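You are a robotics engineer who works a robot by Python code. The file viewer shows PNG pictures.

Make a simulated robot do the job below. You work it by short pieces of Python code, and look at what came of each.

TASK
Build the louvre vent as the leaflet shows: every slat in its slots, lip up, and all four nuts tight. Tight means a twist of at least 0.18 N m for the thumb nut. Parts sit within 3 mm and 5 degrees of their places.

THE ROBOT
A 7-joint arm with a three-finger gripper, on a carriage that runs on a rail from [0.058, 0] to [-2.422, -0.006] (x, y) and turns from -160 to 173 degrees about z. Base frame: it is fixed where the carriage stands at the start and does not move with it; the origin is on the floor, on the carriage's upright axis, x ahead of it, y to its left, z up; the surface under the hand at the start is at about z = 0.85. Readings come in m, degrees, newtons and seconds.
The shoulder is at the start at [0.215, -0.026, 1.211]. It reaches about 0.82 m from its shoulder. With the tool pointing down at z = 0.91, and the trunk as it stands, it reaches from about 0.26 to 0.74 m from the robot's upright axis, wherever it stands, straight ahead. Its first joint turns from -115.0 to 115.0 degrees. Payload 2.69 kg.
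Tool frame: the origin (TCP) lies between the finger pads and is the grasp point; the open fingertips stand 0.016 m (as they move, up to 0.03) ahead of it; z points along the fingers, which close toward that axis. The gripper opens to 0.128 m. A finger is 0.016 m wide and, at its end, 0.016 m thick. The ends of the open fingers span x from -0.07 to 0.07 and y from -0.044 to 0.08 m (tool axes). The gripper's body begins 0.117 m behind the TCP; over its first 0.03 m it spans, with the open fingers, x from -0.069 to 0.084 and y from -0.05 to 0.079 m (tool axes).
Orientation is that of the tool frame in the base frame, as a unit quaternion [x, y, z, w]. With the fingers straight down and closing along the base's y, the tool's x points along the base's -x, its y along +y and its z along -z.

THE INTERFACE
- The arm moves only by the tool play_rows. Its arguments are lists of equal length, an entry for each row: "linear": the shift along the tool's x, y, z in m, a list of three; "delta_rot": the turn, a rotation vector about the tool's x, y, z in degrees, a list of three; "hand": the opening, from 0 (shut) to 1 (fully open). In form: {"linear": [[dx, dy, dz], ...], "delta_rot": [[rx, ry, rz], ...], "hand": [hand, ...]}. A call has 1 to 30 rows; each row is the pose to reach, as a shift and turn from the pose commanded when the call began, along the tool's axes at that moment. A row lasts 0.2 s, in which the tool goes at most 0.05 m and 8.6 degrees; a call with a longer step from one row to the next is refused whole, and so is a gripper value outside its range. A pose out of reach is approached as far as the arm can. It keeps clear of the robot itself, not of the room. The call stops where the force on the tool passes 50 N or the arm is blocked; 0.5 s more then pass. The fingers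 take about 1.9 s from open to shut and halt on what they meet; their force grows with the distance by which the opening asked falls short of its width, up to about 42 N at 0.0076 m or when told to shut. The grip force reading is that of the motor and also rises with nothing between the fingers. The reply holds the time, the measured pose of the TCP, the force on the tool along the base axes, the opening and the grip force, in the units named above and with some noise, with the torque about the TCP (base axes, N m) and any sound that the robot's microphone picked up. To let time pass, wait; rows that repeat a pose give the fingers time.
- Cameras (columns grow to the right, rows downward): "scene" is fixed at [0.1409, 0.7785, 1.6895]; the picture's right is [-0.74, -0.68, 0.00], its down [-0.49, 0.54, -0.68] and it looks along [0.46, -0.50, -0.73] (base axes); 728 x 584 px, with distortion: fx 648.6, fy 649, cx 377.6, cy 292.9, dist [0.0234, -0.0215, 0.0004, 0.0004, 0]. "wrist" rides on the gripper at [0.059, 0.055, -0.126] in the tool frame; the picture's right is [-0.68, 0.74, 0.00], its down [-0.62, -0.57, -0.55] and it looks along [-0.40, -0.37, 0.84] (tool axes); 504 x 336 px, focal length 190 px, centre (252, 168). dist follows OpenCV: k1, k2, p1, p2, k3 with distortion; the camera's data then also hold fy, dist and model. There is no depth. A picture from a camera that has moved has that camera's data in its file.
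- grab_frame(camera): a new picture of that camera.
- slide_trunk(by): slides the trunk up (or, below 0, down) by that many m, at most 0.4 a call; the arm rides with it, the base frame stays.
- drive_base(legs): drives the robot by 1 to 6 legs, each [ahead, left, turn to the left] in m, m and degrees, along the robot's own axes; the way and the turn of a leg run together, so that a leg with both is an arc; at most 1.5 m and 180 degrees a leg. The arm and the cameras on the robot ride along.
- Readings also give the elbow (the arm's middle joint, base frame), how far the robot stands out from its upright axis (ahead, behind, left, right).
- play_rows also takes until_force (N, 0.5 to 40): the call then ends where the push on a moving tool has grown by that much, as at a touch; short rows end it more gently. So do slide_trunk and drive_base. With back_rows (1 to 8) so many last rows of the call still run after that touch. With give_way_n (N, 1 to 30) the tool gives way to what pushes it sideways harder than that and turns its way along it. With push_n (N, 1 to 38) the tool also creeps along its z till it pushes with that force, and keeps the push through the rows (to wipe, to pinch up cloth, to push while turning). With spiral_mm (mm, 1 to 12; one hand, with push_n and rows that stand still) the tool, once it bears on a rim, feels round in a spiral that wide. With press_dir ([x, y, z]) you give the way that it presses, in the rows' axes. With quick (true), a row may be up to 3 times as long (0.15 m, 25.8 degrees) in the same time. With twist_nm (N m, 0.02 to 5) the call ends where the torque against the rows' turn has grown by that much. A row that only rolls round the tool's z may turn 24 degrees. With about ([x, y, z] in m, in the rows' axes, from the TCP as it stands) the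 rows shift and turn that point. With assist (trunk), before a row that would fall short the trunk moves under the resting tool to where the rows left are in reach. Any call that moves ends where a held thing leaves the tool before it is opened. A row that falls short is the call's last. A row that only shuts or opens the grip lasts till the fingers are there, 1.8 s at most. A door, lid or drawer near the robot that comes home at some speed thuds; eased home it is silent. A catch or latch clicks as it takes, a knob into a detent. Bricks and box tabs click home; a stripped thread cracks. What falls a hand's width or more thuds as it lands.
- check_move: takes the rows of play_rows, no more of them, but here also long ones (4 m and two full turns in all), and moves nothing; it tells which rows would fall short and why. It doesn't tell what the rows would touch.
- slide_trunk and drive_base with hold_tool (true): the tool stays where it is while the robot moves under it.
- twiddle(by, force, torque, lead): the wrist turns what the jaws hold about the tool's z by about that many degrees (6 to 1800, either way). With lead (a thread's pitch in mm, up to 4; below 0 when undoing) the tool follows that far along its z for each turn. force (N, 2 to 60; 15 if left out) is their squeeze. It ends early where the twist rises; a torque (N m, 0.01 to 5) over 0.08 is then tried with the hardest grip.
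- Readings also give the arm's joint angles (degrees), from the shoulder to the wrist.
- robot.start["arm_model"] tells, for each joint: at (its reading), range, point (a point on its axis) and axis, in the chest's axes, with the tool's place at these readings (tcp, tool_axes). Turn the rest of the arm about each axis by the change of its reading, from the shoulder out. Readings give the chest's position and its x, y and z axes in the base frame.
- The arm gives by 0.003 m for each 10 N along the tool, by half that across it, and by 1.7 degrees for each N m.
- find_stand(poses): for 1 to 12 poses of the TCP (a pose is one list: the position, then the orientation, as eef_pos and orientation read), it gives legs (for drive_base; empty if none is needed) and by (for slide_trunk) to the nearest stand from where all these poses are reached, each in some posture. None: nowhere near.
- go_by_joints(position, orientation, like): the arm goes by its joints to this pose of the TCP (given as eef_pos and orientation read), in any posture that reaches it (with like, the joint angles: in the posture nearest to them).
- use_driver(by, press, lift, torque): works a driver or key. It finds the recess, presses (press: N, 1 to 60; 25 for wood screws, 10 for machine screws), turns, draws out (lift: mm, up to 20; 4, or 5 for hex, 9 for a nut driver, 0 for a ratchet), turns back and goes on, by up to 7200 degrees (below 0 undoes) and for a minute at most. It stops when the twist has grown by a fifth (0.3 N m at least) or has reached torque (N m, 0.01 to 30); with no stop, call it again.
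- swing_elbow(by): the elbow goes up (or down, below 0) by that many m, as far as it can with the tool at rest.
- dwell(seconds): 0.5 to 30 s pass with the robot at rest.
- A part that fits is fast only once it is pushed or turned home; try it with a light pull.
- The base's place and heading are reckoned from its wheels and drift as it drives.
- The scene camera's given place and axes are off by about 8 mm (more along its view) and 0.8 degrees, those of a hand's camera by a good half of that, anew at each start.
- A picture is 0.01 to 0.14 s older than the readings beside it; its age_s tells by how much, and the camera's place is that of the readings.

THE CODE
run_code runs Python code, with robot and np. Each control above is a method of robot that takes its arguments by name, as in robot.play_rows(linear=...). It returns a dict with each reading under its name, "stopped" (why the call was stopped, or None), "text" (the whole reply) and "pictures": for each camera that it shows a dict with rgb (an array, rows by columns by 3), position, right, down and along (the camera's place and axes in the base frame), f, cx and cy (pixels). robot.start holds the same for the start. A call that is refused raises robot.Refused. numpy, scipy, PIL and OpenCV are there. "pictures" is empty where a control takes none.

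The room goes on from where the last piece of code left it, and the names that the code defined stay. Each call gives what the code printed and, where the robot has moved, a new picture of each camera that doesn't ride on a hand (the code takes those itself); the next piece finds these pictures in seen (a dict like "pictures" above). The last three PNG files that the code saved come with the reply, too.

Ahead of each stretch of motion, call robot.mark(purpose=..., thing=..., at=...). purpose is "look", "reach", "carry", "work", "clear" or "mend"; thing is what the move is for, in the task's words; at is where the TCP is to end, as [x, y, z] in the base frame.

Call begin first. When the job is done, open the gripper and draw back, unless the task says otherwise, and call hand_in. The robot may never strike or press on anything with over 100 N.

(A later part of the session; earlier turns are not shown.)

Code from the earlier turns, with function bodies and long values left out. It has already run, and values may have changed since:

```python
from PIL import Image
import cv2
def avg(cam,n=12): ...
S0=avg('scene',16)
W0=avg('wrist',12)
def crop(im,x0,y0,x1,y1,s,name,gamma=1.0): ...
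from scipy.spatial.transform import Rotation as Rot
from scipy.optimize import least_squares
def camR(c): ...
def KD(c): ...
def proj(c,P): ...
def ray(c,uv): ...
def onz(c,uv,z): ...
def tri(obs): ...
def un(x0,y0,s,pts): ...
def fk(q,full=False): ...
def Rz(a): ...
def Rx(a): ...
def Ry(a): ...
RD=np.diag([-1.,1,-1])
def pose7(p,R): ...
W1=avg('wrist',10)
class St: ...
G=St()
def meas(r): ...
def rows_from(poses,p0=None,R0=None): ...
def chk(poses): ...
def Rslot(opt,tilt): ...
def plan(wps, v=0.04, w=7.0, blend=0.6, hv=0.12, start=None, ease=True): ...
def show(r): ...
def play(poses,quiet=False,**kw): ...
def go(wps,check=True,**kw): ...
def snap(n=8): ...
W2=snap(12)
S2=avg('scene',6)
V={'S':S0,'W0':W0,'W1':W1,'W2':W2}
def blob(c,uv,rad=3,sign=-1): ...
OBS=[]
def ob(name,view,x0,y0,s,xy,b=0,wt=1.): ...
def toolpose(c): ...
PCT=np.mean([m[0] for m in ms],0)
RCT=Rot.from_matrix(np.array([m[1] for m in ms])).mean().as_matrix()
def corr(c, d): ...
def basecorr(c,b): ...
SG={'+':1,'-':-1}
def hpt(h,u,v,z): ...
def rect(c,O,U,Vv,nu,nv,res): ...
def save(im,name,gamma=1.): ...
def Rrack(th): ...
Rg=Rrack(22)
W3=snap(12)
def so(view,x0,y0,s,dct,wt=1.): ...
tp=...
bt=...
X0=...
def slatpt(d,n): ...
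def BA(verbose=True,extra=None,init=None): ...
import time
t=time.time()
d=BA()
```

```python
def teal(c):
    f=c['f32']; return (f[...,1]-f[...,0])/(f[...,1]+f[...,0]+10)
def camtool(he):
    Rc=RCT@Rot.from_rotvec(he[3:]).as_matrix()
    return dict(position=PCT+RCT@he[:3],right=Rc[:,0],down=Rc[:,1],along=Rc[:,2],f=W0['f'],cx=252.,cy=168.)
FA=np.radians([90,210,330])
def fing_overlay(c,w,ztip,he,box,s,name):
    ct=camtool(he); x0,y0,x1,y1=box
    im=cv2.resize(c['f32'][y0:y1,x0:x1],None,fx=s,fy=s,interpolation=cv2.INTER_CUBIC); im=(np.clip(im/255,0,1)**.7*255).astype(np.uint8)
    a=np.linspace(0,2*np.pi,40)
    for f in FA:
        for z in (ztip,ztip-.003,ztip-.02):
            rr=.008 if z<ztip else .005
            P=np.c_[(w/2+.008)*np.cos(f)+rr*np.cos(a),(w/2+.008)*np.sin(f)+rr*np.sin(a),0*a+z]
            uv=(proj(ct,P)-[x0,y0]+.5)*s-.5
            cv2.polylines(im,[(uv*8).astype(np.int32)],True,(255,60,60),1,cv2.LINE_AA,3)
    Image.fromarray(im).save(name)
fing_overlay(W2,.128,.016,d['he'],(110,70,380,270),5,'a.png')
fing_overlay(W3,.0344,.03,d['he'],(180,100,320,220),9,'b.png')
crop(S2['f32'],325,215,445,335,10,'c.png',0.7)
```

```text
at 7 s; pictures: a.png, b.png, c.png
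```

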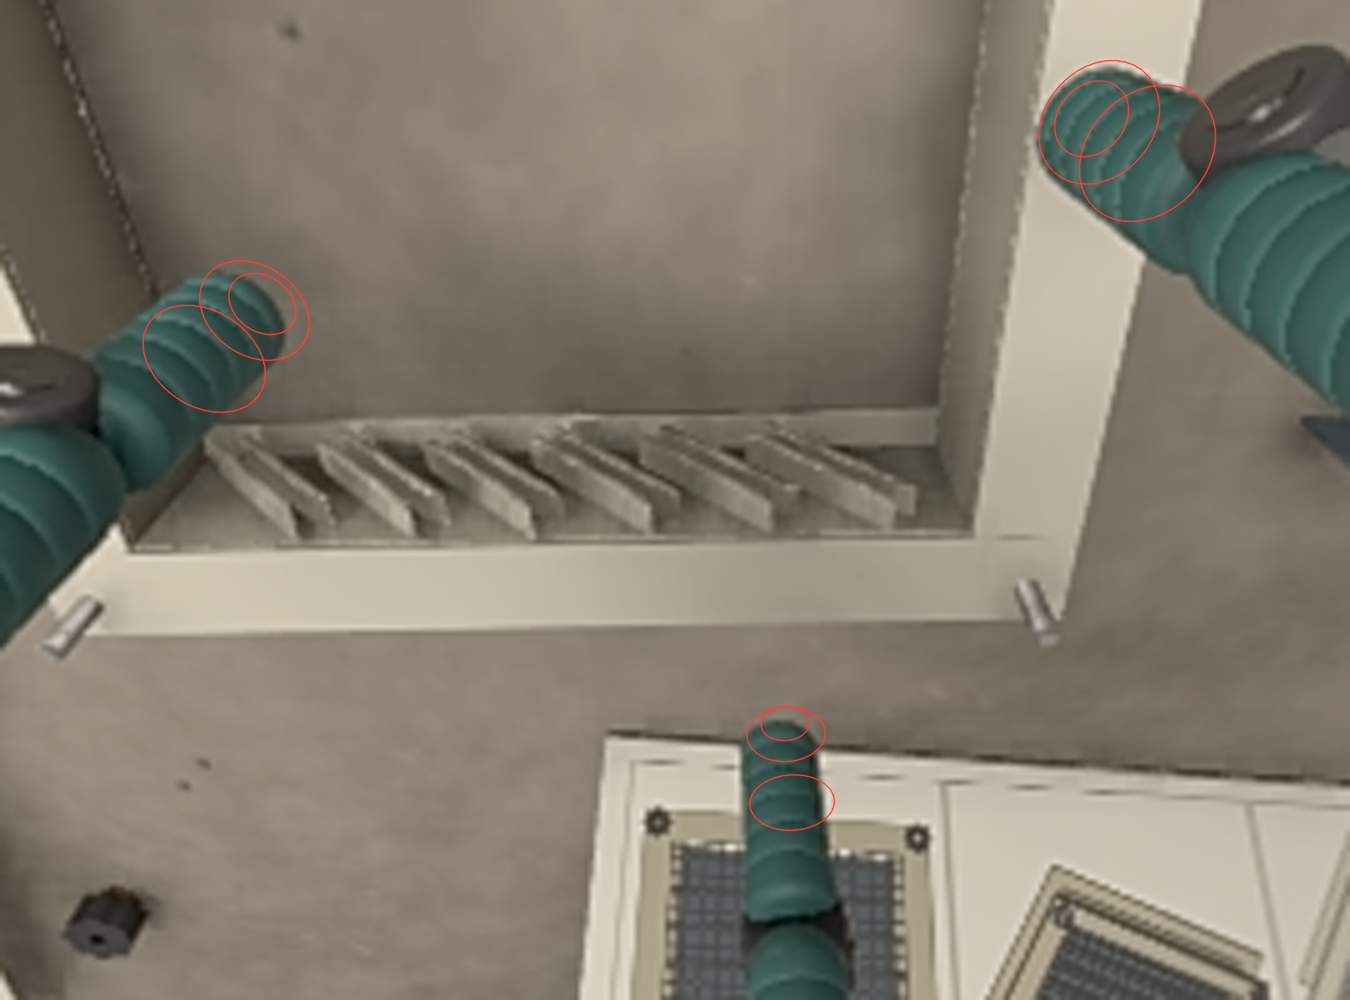

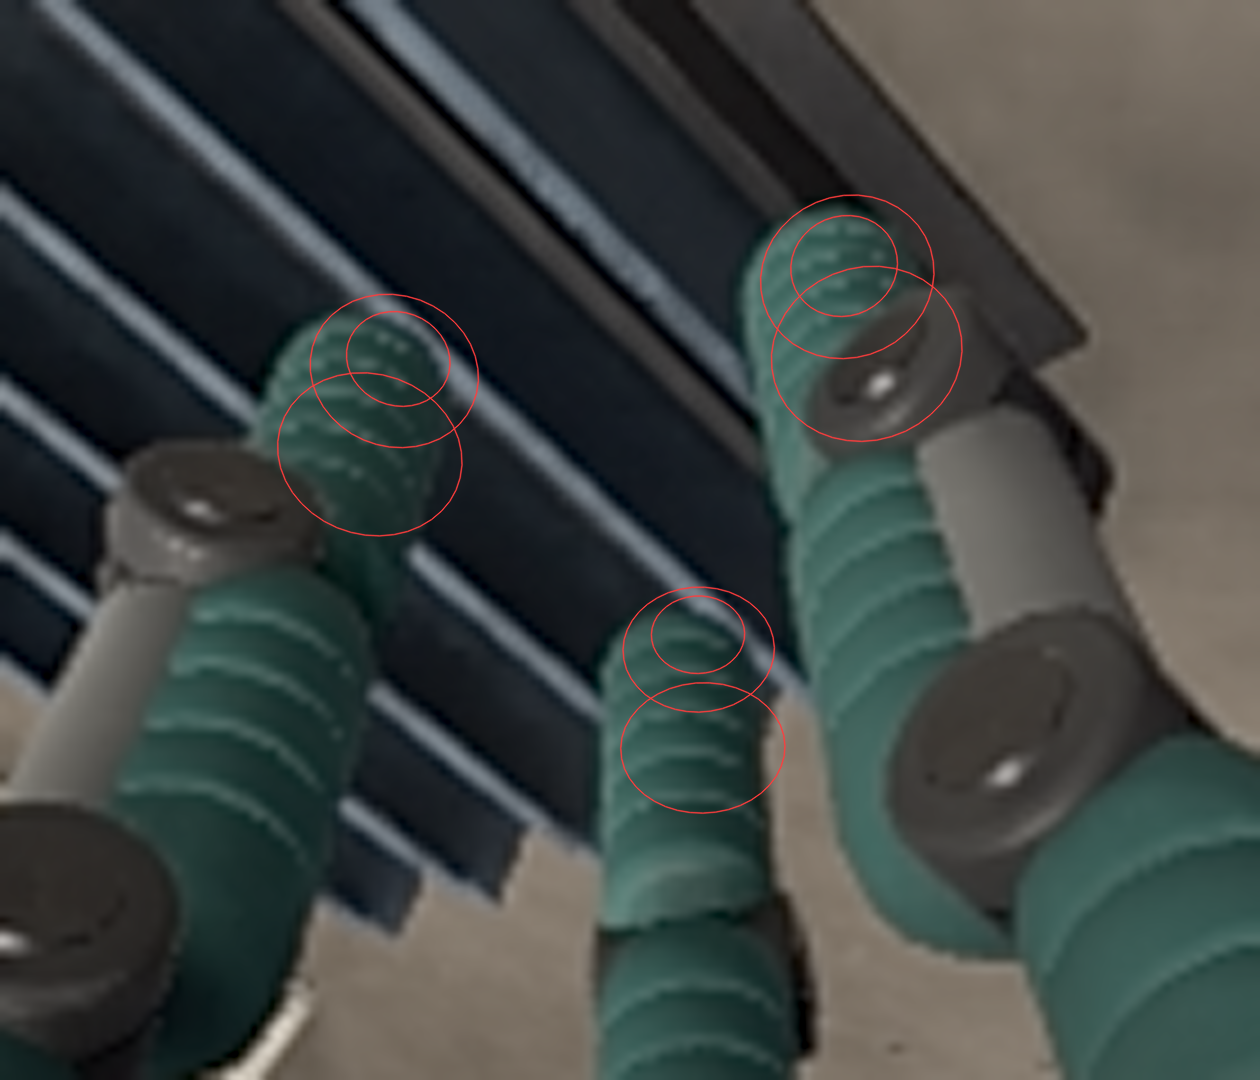

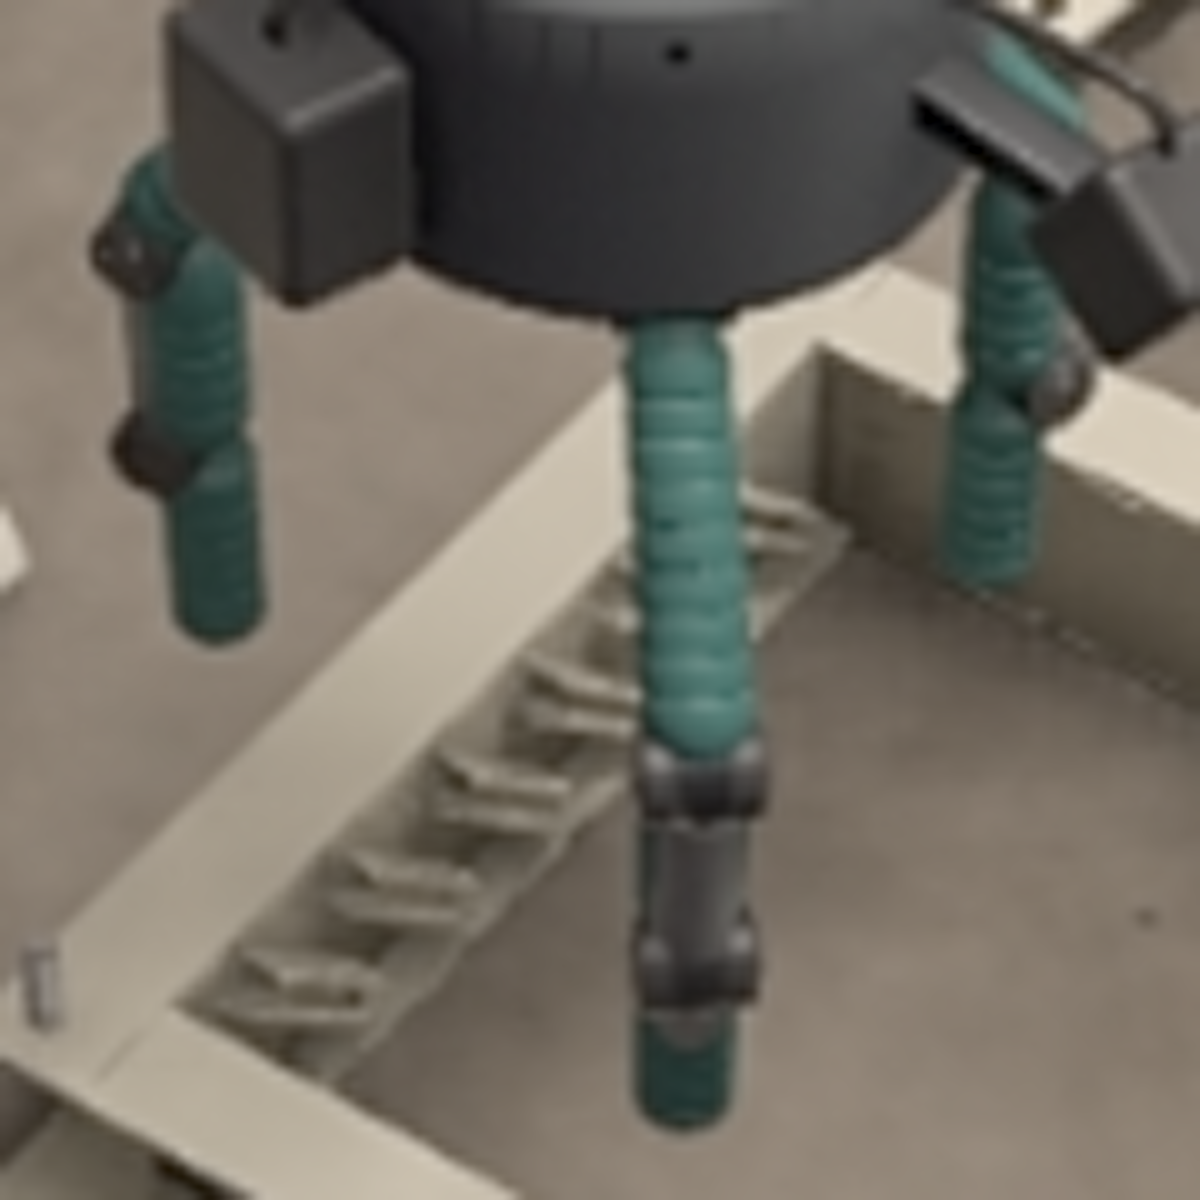

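```python
from scipy.ndimage import map_coordinates
S1=dict(seen['scene']) if False else None
def sil_points(c,cam,Tp,TR,w,ztip,fi,L=0.016,search=6,rr=.0025):
    # cam: camera (world), Tp,TR: tool pose; returns outline pixels near the tip
    f=FA[fi];cen=np.array([(w/2+.008)*np.cos(f),(w/2+.008)*np.sin(f)])
    a=np.linspace(0,2*np.pi,72,endpoint=False)
    rings=[(.008,ztip-L),(.008,ztip-rr),(.008-.3*rr,ztip-.3*rr),(.008-rr,ztip)]
    P=np.vstack([np.c_[cen[0]+r_*np.cos(a),cen[1]+r_*np.sin(a),0*a+z] for r_,z in rings])
    uv=proj(cam,P@TR.T+Tp).astype(np.float32); hull=cv2.convexHull(uv,returnPoints=False).ravel()
    ctr=uv.mean(0); out=[]
    T=teal(c); F=c['f32']
    for i in range(len(hull)):
        i0,i1=hull[i],hull[(i+1)%len(hull)]
        if i0<72 and i1<72: continue
        A,B=uv[i0],uv[i1]; Ln=np.linalg.norm(B-A)
        if Ln<1e-3: continue
        n=np.array([(B-A)[1],-(B-A)[0]])/Ln; n*=np.sign(n@((A+B)/2-ctr))
        for s in (np.arange(.5,Ln,1.)/Ln if Ln>1 else ([.5] if np.random.rand()<Ln else [])):
            m=A+(B-A)*s; ts=np.arange(-search,search+.01,.1); q=m+ts[:,None]*n
            tv=map_coordinates(T,[q[:,1],q[:,0]],order=1); gv=map_coordinates(F.mean(2),[q[:,1],q[:,0]],order=3)
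            if tv[:8].mean()<0.2 or tv[-8:].mean()>0.06: continue
            j=np.argmax(tv<(tv[:8].mean()+tv[-8:].mean())/2)
            g=np.abs(np.gradient(gv)); lo,hi=max(j-15,0),min(j+15,len(ts))
            jj=lo+np.argmax(g[lo:hi])
            if g[jj]>1.2: out.append(q[jj])
    return np.array(out)
def sdf_res(cam,Tp,TR,uv,rad,ztip,fi,rr,rho=.008):
    dirs=ray(cam,uv)@TR; o=(np.array(cam['position'])-Tp)@TR
    f=FA[fi];cen=np.array([rad*np.cos(f),rad*np.sin(f),ztip-.008])
    t0=dirs@(cen-o); ts=t0[:,None]+np.linspace(-.04,.04,161)
    Q=o+dirs[:,None,:]*ts[...,None]
    a=np.hypot(Q[...,0]-cen[0],Q[...,1]-cen[1])-(rho-rr); b=Q[...,2]-(ztip-rr)
    sd=np.hypot(np.maximum(a,0),np.maximum(b,0))+np.minimum(np.maximum(a,b),0)-rr
    return sd.min(1)
SIL=[]
for nm,c,key,w,zt_,sr in (('W2',W2,'W',.128,.016,7),('W1',W1,'W',.128,.016,7),('W3',W3,'W',.0344,.028,7),('S0',S0,'S',.128,.016,4),('S2',S2,'S',.128,.016,4)):
    if key=='W': cam=camtool(d['he']);Tp,TR=np.zeros(3),np.eye(3)
    else:
        cam=corr(S0,d['sc']); Tp,TR=toolpose(W0 if nm=='S0' else W2)
    for fi in range(3):
        uv=sil_points(c,cam,Tp,TR,w,zt_,fi,search=sr)
        print(nm,fi,len(uv))
        if len(uv)>5: SIL.append((nm,key,Tp,TR,w,fi,uv))
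X0['fg']=np.array([.016,.028,.0025,.008,0.,0.]) # tip open, tip narrow, rounding, radius, radial offsets
def fres(d,C,ret=False):
    R=[];fg=d['fg']
    for nm,key,Tp,TR,w,fi,uv in SIL:
        if nm=='S0': continue
        cam=camtool(d['he']) if key=='W' else C['S']
        e=sdf_res(cam,Tp,TR,uv,w/2+.008+(fg[4] if w>.1 else fg[5]),fg[0] if w>.1 else fg[1],fi,fg[2],fg[3])
        if ret: print(nm,fi,(e.mean()*1000).round(2),(e.std()*1000).round(2))
        R.append(e/(.0006 if key=='W' else .0015))
    R.append([(fg[0]-.016)/.0005,(fg[2]-.0025)/.002,(fg[3]-.008)/.0003,fg[4]/.0005,fg[5]/.0005])
    return np.concatenate(R)
t=time.time();d=BA(extra=fres);print(time.time()-t);_=fres(d,G.C,True)
```

```text
W2 0 49
W2 1 41
W2 2 34
W1 0 50
W1 1 40
W1 2 33
W3 0 14
W3 1 2
W3 2 2
S0 0 13
S0 1 0
S0 2 12
S2 0 4
S2 1 5
S2 2 2
he [ 0.0019 -0.0012  0.0085  0.0014  0.0003  0.003 ] +- [0.0002 0.0006 0.0011 0.0014 0.0013 0.0008]
sc [ 0.0073 -0.0013  0.0056 -0.0107  0.0095  0.0032] +- [0.0017 0.0016 0.0019 0.0014 0.0016 0.0013]
b0 [0.0002 0.0007 0.0015] +- [0.0009 0.0016 0.0021]
h [0.5455 0.1971 7.0048 0.897  0.123  0.1186 0.099  0.0945] +- [0.0007 0.0004 0.0877 0.0012 0.0003 0.0003 0.0003 0.0003]
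zt [0.8515] +- [0.0013]
m [ 0.5269 -0.1176  0.0736  0.8743] +- [0.0008 0.0009 0.1061 0.0013]
c [ 0.8062 -0.1169  0.0945  0.8749] +- [0.0012 0.001  0.1276 0.0013]
ho [0.1086 0.1142] +- [0.0003 0.0003]
rk [0.4463 0.4913 0.0499 0.0339 0.0984 0.8572 0.8996 0.001 ] +- [0.0007 0.0006 0.0938 0.0001 0.0002 0.0012 0.0011 0.0001]
lip [0.0877 0.0061 0.0054 0.0045 0.0065] +- [0.0002 0.0002 0.0002 0.0002 0.0002]
rdx [-0.0001  0.      0.0001  0.0001 -0.0001  0.    ] +- [0.0002 0.0002 0.0002 0.0002 0.0002 0.0002]
rdy [ 0.0001  0.0001 -0.0002  0.      0.     -0.0001] +- [0.0003 0.0002 0.0002 0.0002 0.0003 0.0003]
rtl [-0.011  -0.0085 -0.0076 -0.006  -0.0075 -0.0101] +- [0.007  0.0047 0.0048 0.0074 0.008  0.0071]
fg [ 0.016   0.0301  0.0041  0.0078 -0.0002  0.0001] +- [0.0005 0.001  0.001  0.0001 0.0004 0.0003]
W0 [ 0.   0.1 -0.1] [0.   0.01 0.01]
W1 [0.1 0.1 0.2] [-0.03 -0.    0.06]
W2 [-0.3 -0.7 -0. ] [ 0.16 -0.05 -0.04]
W3 [-0.   0.4  0. ] [-0.1   0.04 -0.09]
rms 0.24699937144145528 [('o+-', 'S', array([-1. ,  0.3])), ('o--', 'S', array([ 0.1, -0.7])), ('m+-', 'S', array([-0.5,  0.8])), ('s6U-0', 'W3', array([-1.1,  0.3]))]
16.191572666168213
W2 0 -0.05 0.11
W2 1 -0.06 0.17
W2 2 -0.08 0.34
W1 0 0.07 0.23
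W1 1 0.08 0.36
W1 2 -0.04 0.26
W3 0 0.05 0.32
at 7 s; pictures: none, as the robot has not moved
```

```python
d0={k:v.copy() for k,v in G.d.items()}
def slat_top(k): 
    return hpt(d0['rk'],(k-1)*d0['rk'][3],0,d0['rk'][6])
SO=np.array([0,0.002,0.019])
gp=slat_top(1)-Rg@SO; print(gp)
robot.mark(purpose='reach',thing='first slat',at=gp.tolist())
r=go([(gp-0.03*Rg[:,2],Rg,0.27),(gp,Rg,0.27,0.4)],v=0.03)
W4=snap(8)
def cw(c): return corr(c,G.d['he'])
def overlay(c,cam,lines,box,s,name,gamma=.7,pts=None):
    x0,y0,x1,y1=box
    im=cv2.resize(c['f32'][y0:y1,x0:x1],None,fx=s,fy=s,interpolation=cv2.INTER_CUBIC); im=(np.clip(im/255,0,1)**gamma*255).astype(np.uint8)
    for L in lines:
        col=(255,40,40)
        if isinstance(L,tuple): L,col=L
        uv=(proj(cam,L)-[x0,y0]+.5)*s-.5
        cv2.polylines(im,[(np.clip(uv,-1e4,1e4)*8).astype(np.int32)],False,col,1,cv2.LINE_AA,3)
    Image.fromarray(im).save(name)
# slat frame: origin top middle of plate, x along, y toward lip side, z down the plate
def slat_lines(p,R):
    L=.0984;Wd=.0424;l=.0877
    a=[[-L,.001,0],[-L,.001,Wd],[L,.001,Wd],[L,.001,0],[-L,.001,0]]
    b=[[-l,.001,0],[-l,.0061,-.0054],[l,.0061,-.0054],[l,.001,0]]
    return [np.array(x)@R.T+p for x in (a,b)]
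Rs0=Rz(90)@RD
overlay(W4,cw(W4),slat_lines(slat_top(1),Rs0)+slat_lines(slat_top(2),Rs0),(60,0,360,230),5,'a.png',.6)
```

```text
[0.441  0.4913 0.918 ]
t 8.2 p [0.4432, 0.4904, 0.9159] F [0.4, -0.3, 0.1] T [0.02, 0.04, 0.02] w 0.0349 gf 0.0 q [-29.2, 2.9, 51.0, 109.5, -72.4, 24.5, 28.9] stop None
   | joints allow a turn about the tool's z of: [220.0, -200.0]
   err mm [ 2.2 -0.9 -2.1] deg [-0.11  0.16 -0.27]
at 8 s; pictures: scene, a.png
```

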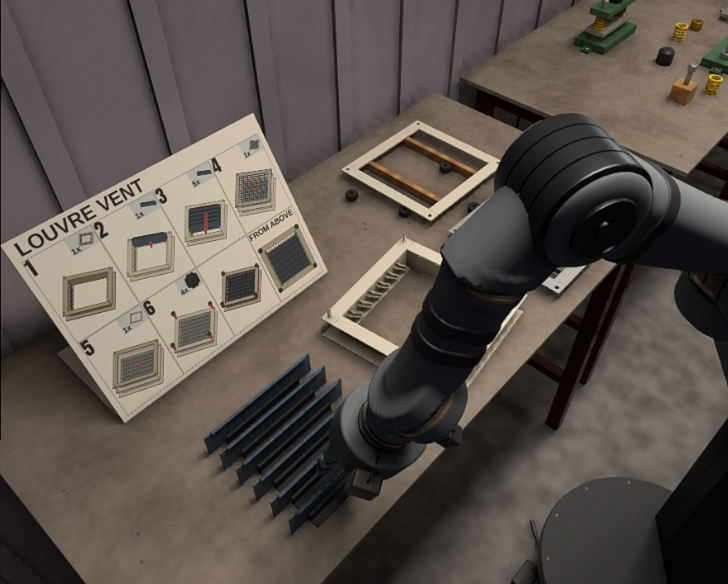

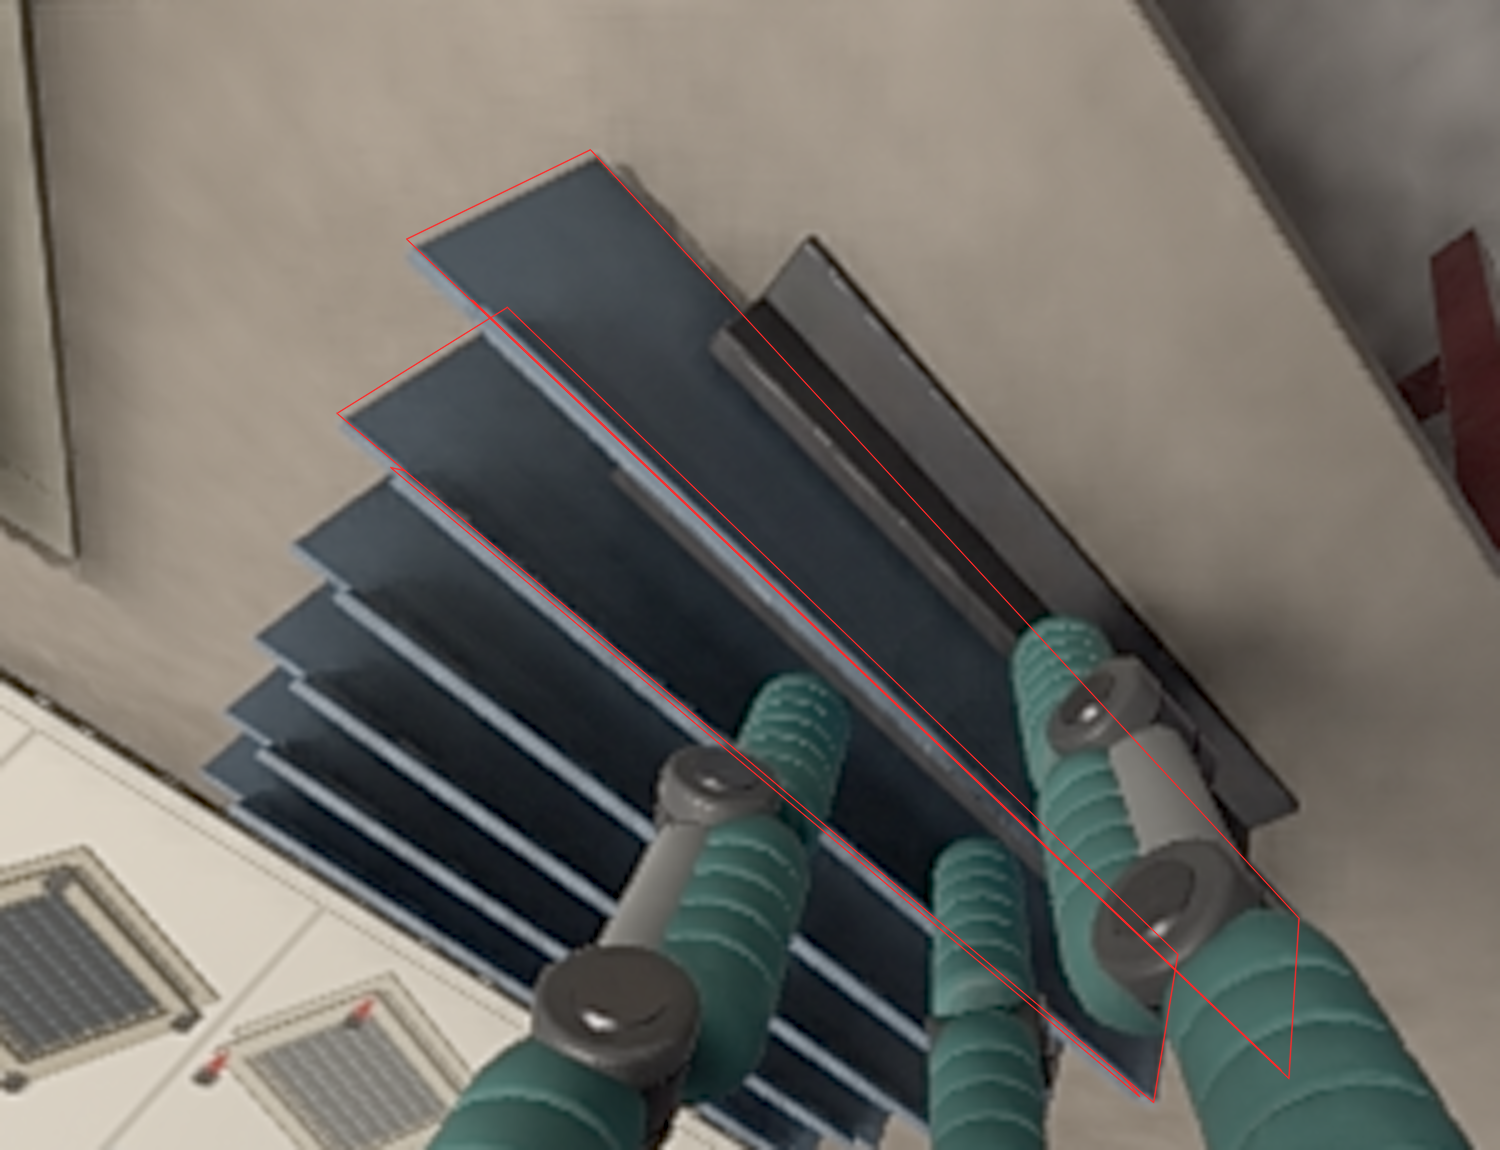

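```python
def fkw(r):
    p,R=fk(r['joint angles']); A=np.array(r['chest axes']).T
    return np.array(r['chest position'])+A@p,A@R
for c in (W0,W1,W2,W3,W4):
    rr=c['r']; print(rr['eef_pos'],toolpose(c)[0],fkw(rr)[0],rr['robot x, y, heading'],rr['chest position'],rr['chest axes'][0])
r=robot.dwell(seconds=0.5); G.last=r; show(r); print(r['robot x, y, heading'],r['chest position'],r['chest axes'][0])
W4b=snap(6); print(toolpose(W4b)[0])
a=W4['f32'].mean(2)[0:110,120:230].astype(np.float32);b=W4b['f32'].mean(2)[0:110,120:230].astype(np.float32)
M=np.eye(2,3,dtype=np.float32);print(cv2.findTransformECC(a,b,M,cv2.MOTION_TRANSLATION)[1])
```

```text
[0.5399, -0.1402, 1.1533] [ 0.5393 -0.1399  1.1528] [ 0.54   -0.1401  1.152 ] [-0.0023, -0.0022, -0.0] [-0.0001, -0.0005, 1.2303] [1.0, 0.0, 0.0]
[0.5742, 0.2015, 1.1538] [0.5743 0.2015 1.1539] [0.5757 0.2022 1.1531] [0.0573, 0.0007, 35.8] [0.055, 0.0006, 1.2309] [0.812, 0.5837, 0.0001]
[0.5921, 0.2392, 0.9508] [0.5926 0.2394 0.9511] [0.5931 0.2388 0.9495] [0.0573, 0.0007, 35.8] [0.0554, 0.0003, 1.2306] [0.812, 0.5836, 0.0003]
[0.4111, 0.4932, 0.9775] [0.4112 0.4925 0.9777] [0.413  0.4937 0.9766] [0.0573, 0.0007, 35.8] [0.0557, 0.0006, 1.2306] [0.8121, 0.5836, 0.0]
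[0.4432, 0.4904, 0.9159] [0.4419 0.4922 0.9177] [0.4427 0.4918 0.9164] [0.0573, 0.0007, 35.8] [0.0556, 0.0006, 1.2306] [0.812, 0.5836, 0.0]
t 8.7 p [0.4432, 0.4908, 0.9162] F [-0.3, 0.2, -0.7] T [-0.01, 0.02, 0.01] w 0.0349 gf 0.0 q [-29.2, 2.9, 51.0, 109.5, -72.2, 24.5, 28.7] stop None
   | mean force: [0.25, 0.02, -0.08]
[0.0573, 0.0007, 35.8] [0.0556, 0.0006, 1.2306] [0.812, 0.5836, 0.0]
[0.4419 0.4926 0.918 ]
[[ 1.      0.     -0.0164]
 [ 0.      1.     -0.4099]]
at 9 s; pictures: scene
```

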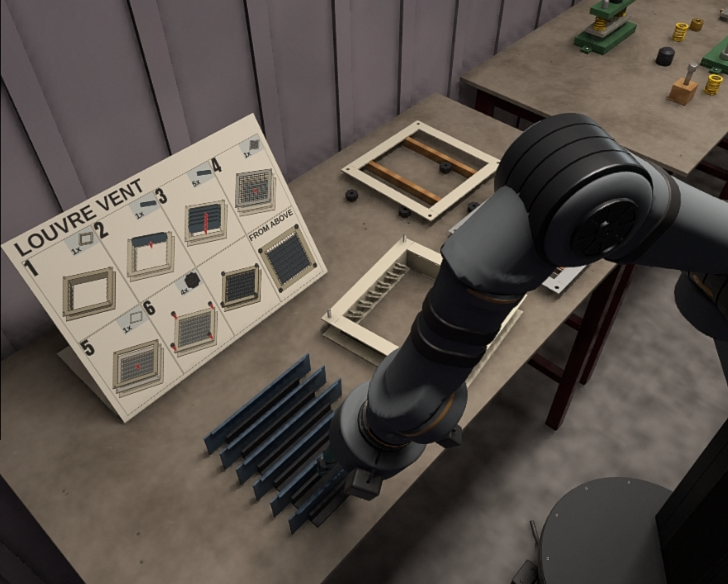

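```python
crop(W4b['f32'],90,20,240,170,9,'a.png',0.6)
crop(W4b['f32'],190,120,330,240,9,'b.png',0.6)
for c in (W0,W1,W2,W3,W4,W4b):
    p,R=meas(c['r']); p2,R2=toolpose(c); print(((p-p2)*1000).round(1),np.degrees(Rot.from_matrix(R@R2.T).as_rotvec()).round(2))
```

```text
[ 0.6 -0.3  0.5] [-0.02 -0.08 -0.04]
[-0.1 -0.  -0.1] [0.04 0.02 0.07]
[-0.5 -0.2 -0.3] [-0.08  0.04 -0.04]
[-0.1  0.7 -0.2] [-0.08 -0.05  0.14]
[ 1.3 -1.8 -1.8] [-0.07  0.11 -0.1 ]
[ 1.3 -1.8 -1.8] [-0.09  0.12 -0.15]
at 9 s; pictures: a.png, b.png
```

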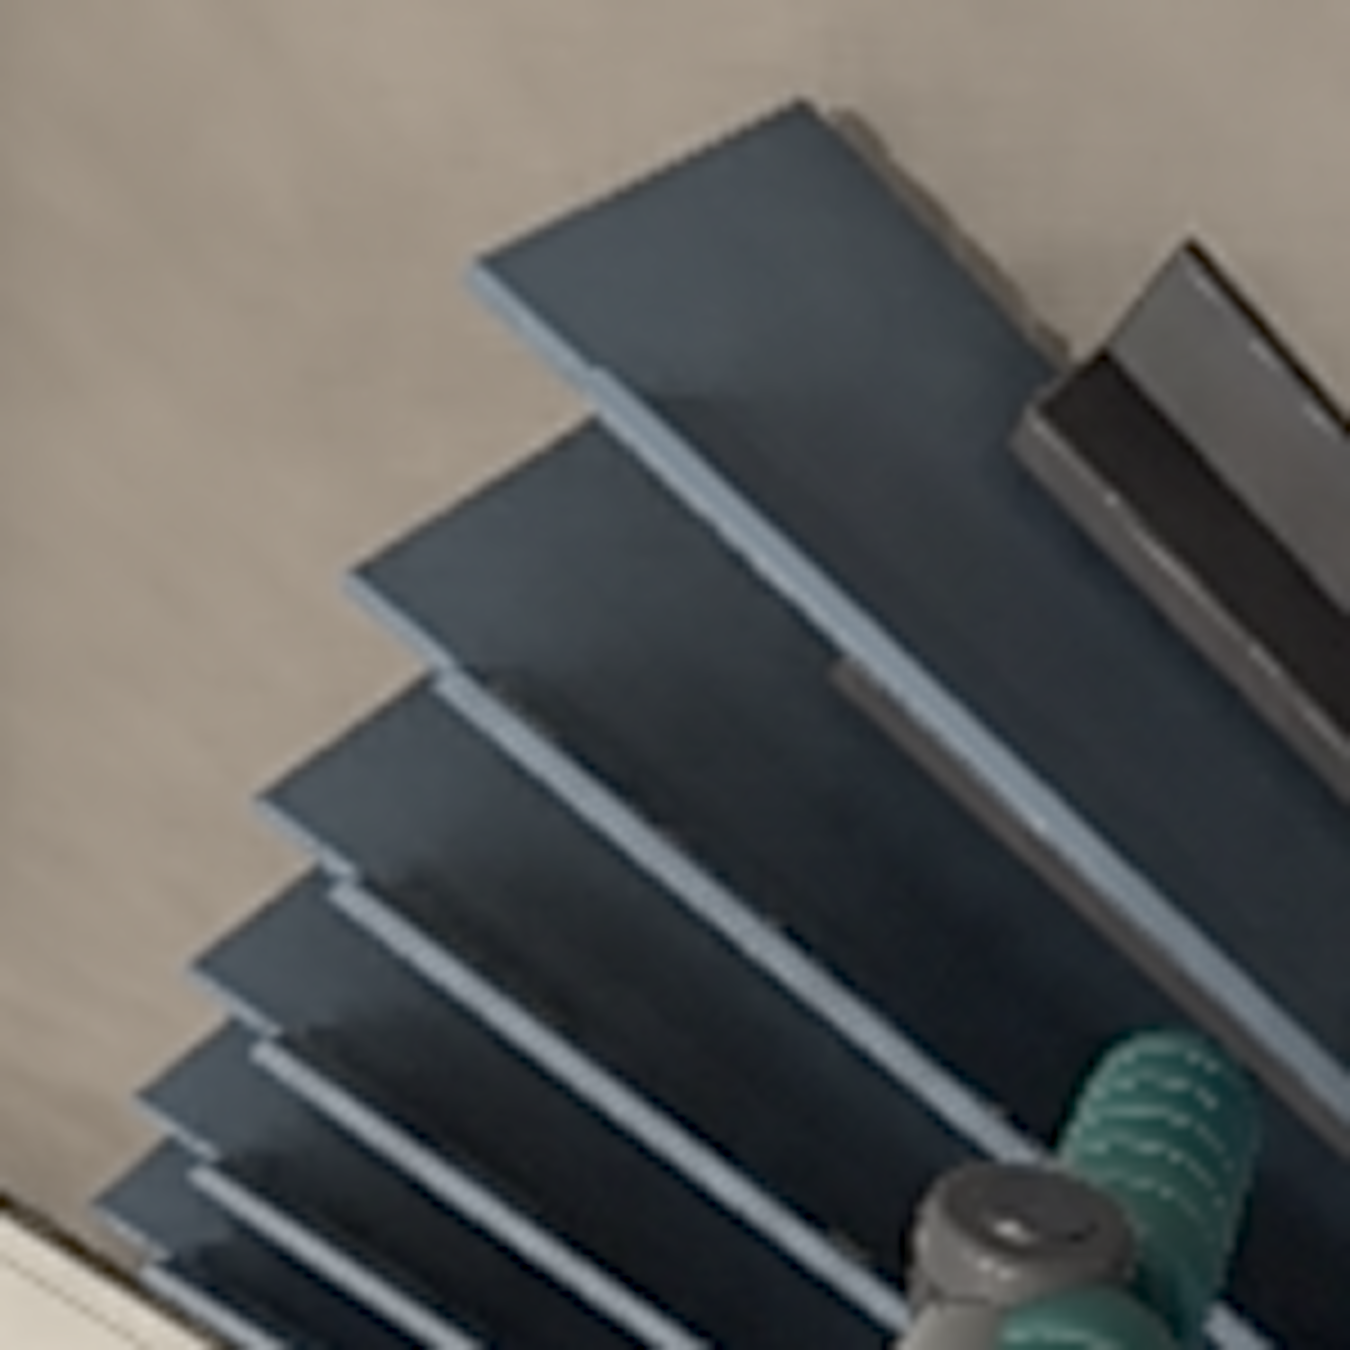

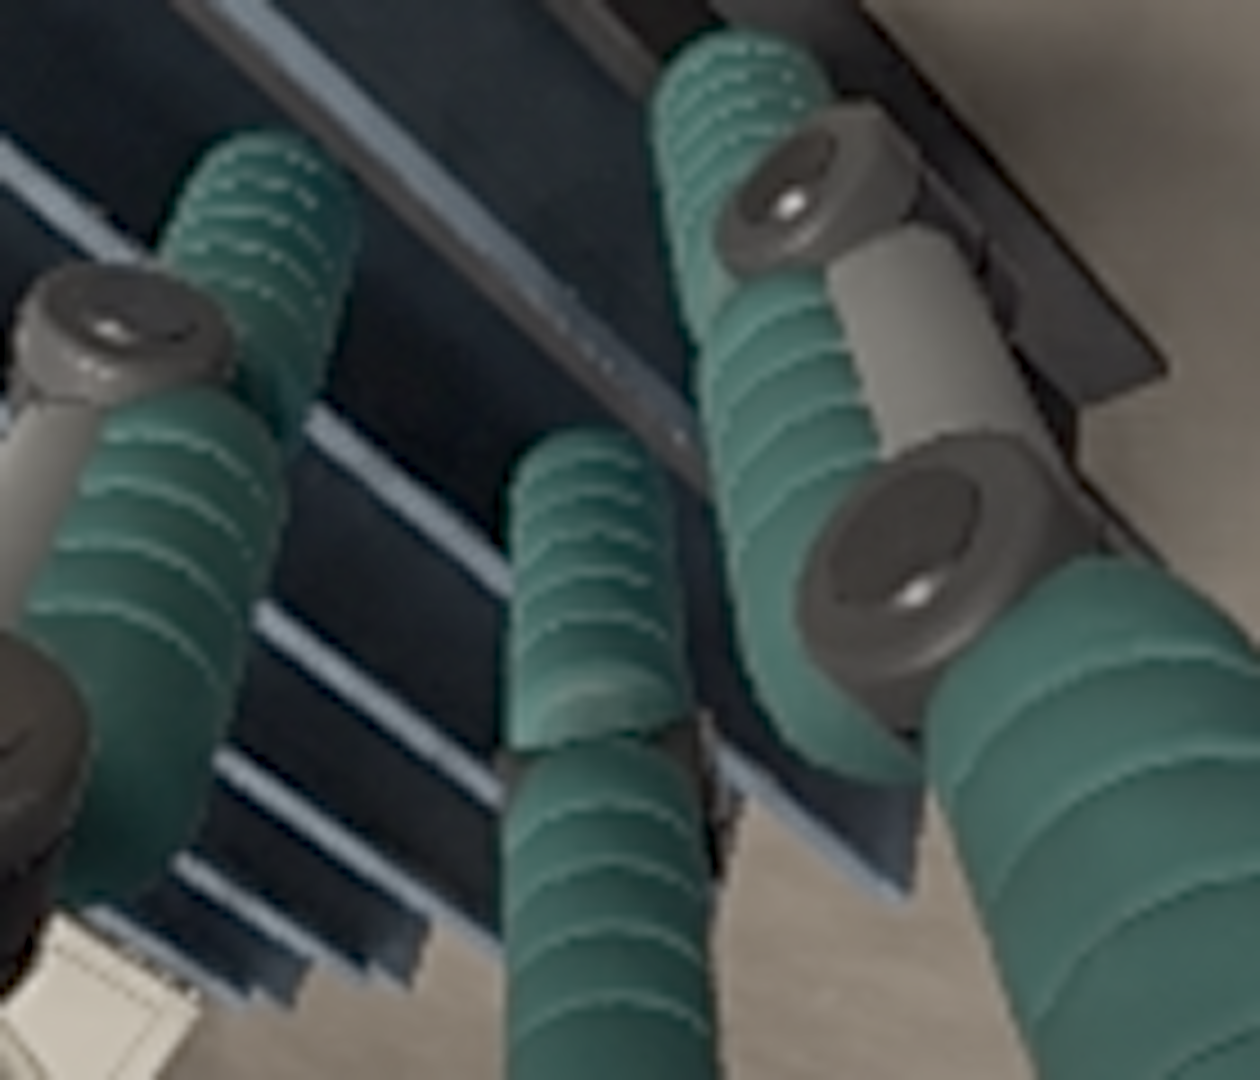

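```python
V['W4']=W4b
n0=len(OBS)
so('W4',90,20,9,{'1T--':(480,261),'1T-+':(465,277),'2T--':(355,571),'3T--':(260,795),'4T--':(192,963),'5T--':(138,1094),'6T--':(94,1201),'1B--':(803,97),'1L-0':(597,368),'2L-0':(446,672),'2U-0':(434,686),'3L-0':(340,880),'3U-0':(330,893),'4L-0':(262,1040),'4U-0':(250,1052),'5L-0':(200,1165),'5U-0':(190,1176),'6L-0':(152,1266),'6U-0':(142,1276)})
so('W4',190,120,9,{'2T+-':(912,893),'5T+-':(412,985),'6T+-':(292,1005)},.6)
def pnp(cam,P,uv,sp=.003,sr=.3):
    P=np.array(P);uv=np.array(uv)
    f=lambda x:np.r_[((proj(corr(cam,x),P)-uv)/.3).ravel(),x[:3]/sp,x[3:]/np.radians(sr)]
    s=least_squares(f,np.zeros(6),loss='soft_l1',f_scale=2.,x_scale='jac'); c2=corr(cam,s.x)
    return c2,np.sqrt(((proj(c2,P)-uv)**2).mean())
def tool_from_cam(cam):
    ct=camtool(G.d['he']); R=camR(cam).T@camR(ct); return np.array(cam['position'])-R@ct['position'],R
c2,e=pnp(cw(W4b),[slatpt(d0,o[0]) for o in OBS[n0:]],[o[2] for o in OBS[n0:]])
p,R=tool_from_cam(c2); print(e,p,np.degrees(Rot.from_matrix(R@Rg.T).as_rotvec()),W4b['r']['eef_pos'],toolpose(W4b)[0])
c2,e=pnp(cw(W4b),[slatpt(d0,o[0]) for o in OBS[n0:]],[o[2] for o in OBS[n0:]],sr=.05)
p,R=tool_from_cam(c2); print(e,p,np.degrees(Rot.from_matrix(R@Rg.T).as_rotvec()))
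```

```text
0.21613228894526992 [0.4415 0.4913 0.9189] [ 0.2184 -0.0536 -0.2215] [0.4432, 0.4908, 0.9162] [0.4419 0.4926 0.918 ]
0.24815369874335952 [0.4414 0.4914 0.9189] [ 0.0609  0.0094 -0.2091]
at 9 s; pictures: none, as the robot has not moved
```

```python
r=play([(G.p,G.R,0.0)])
W5=snap(8)
overlay(W5,cw(W5),[],(60,0,360,230),5,'a.png',.6)
```

```text
t 9.6 p [0.4413, 0.4909, 0.916] F [-1.7, -0.2, -0.2] T [-0.05, 0.15, 0.05] w 0.0122 gf 35.3 q [-29.2, 2.9, 50.9, 109.5, -71.7, 24.4, 28.1] stop None
   | mean force: [-1.23, -0.07, -0.13]
   | joints allow a turn about the tool's z of: [220.0, -200.0]
   err mm [ 0.3 -0.4 -2. ] deg [-0.14  0.32 -0.11]
at 10 s; pictures: scene, a.png
```

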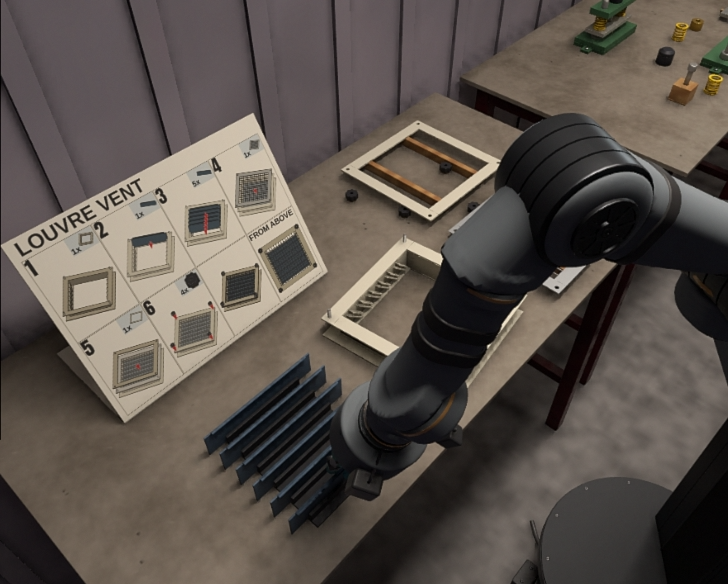

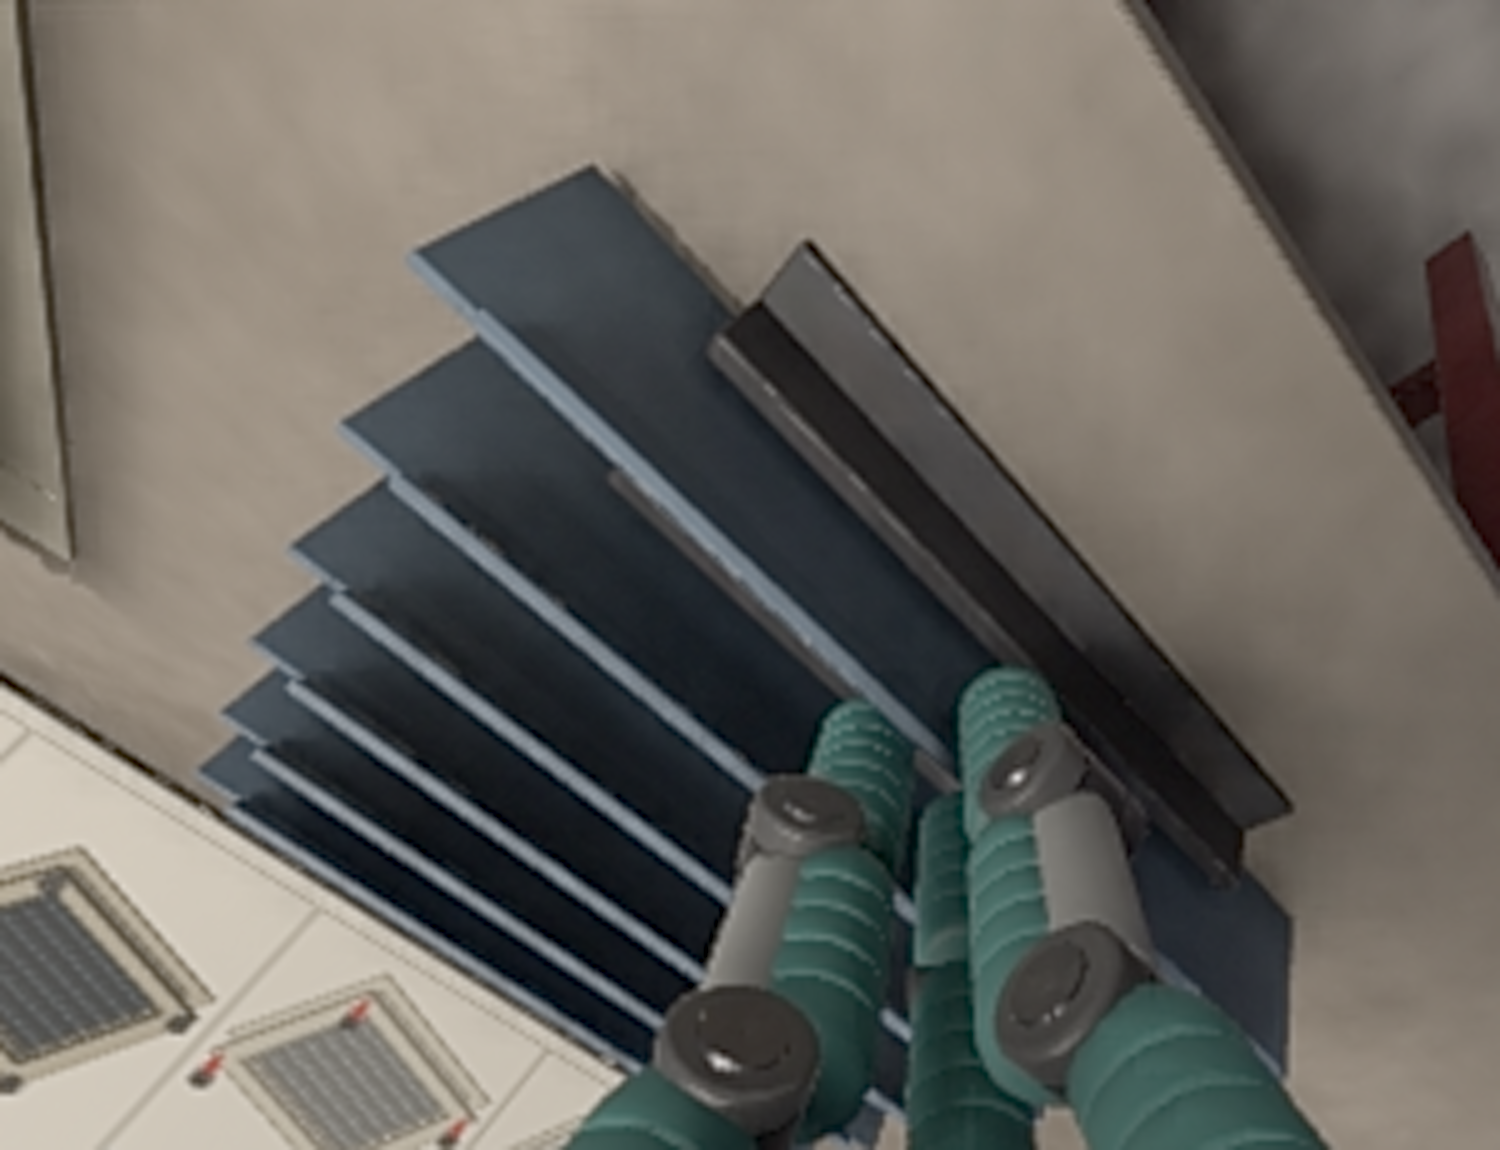

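```python
HH=d0['h'].copy()
WD=0.0424
def Rsl(ang=45): return Rz(HH[2])@Rx(-(90-ang))@Rz(180)@RD   # slat frame in the housing; ang from level
G.ps=SO.copy(); G.Rts=Rg.T@Rs0
def tool_for(bottom,Rs):
    top=np.array(bottom)-WD*Rs[:,2]; R=Rs@G.Rts.T
    return top-R@G.ps,R
def mouth(k,u=0,along=0,perp=0):
    # along: up the slot; perp: toward the upper side
    return hpt(HH,u,0.079-(k-1)*0.0268+(along-perp)*.7071,HH[3]-0.0065+(along+perp)*.7071)
ph,Rh=tool_for(mouth(1,along=0.022,perp=0.006),Rsl())
print(ph,Rh[:,2])
robot.mark(purpose='carry',thing='first slat',at=ph.tolist())
r=go([(G.p+[0,0,0.025],Rg,0,0.35),(G.p+[0,0,0.08],Rg,0,0.8),(ph+[0,0.01,0.035],Rh,0),(ph,Rh,0,0.4)])
W6=snap(10); S6=avg('scene',8)
overlay(W6,cw(W6),slat_lines(G.p+G.R@G.ps,G.R@G.Rts),(0,0,504,336),3,'a.png',.7)
crop(S6['f32'],300,220,540,430,6,'b.png',0.7)
```

```text
[0.5297 0.3257 0.957 ] [ 0.0477 -0.3878 -0.9205]
t 14.4 p [0.5297, 0.3263, 0.9565] F [0.3, 0.2, -0.2] T [0.02, -0.01, -0.04] w 0.0119 gf 41.6 q [-1.8, -9.2, 52.6, 90.1, -39.2, 63.8, -141.9] stop None
   | joints allow a turn about the tool's z of: [360.0, -30.0]
   err mm [-0.   0.6 -0.5] deg [-0.1  -0.25 -0.17]
at 14 s; pictures: scene, a.png, b.png
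```

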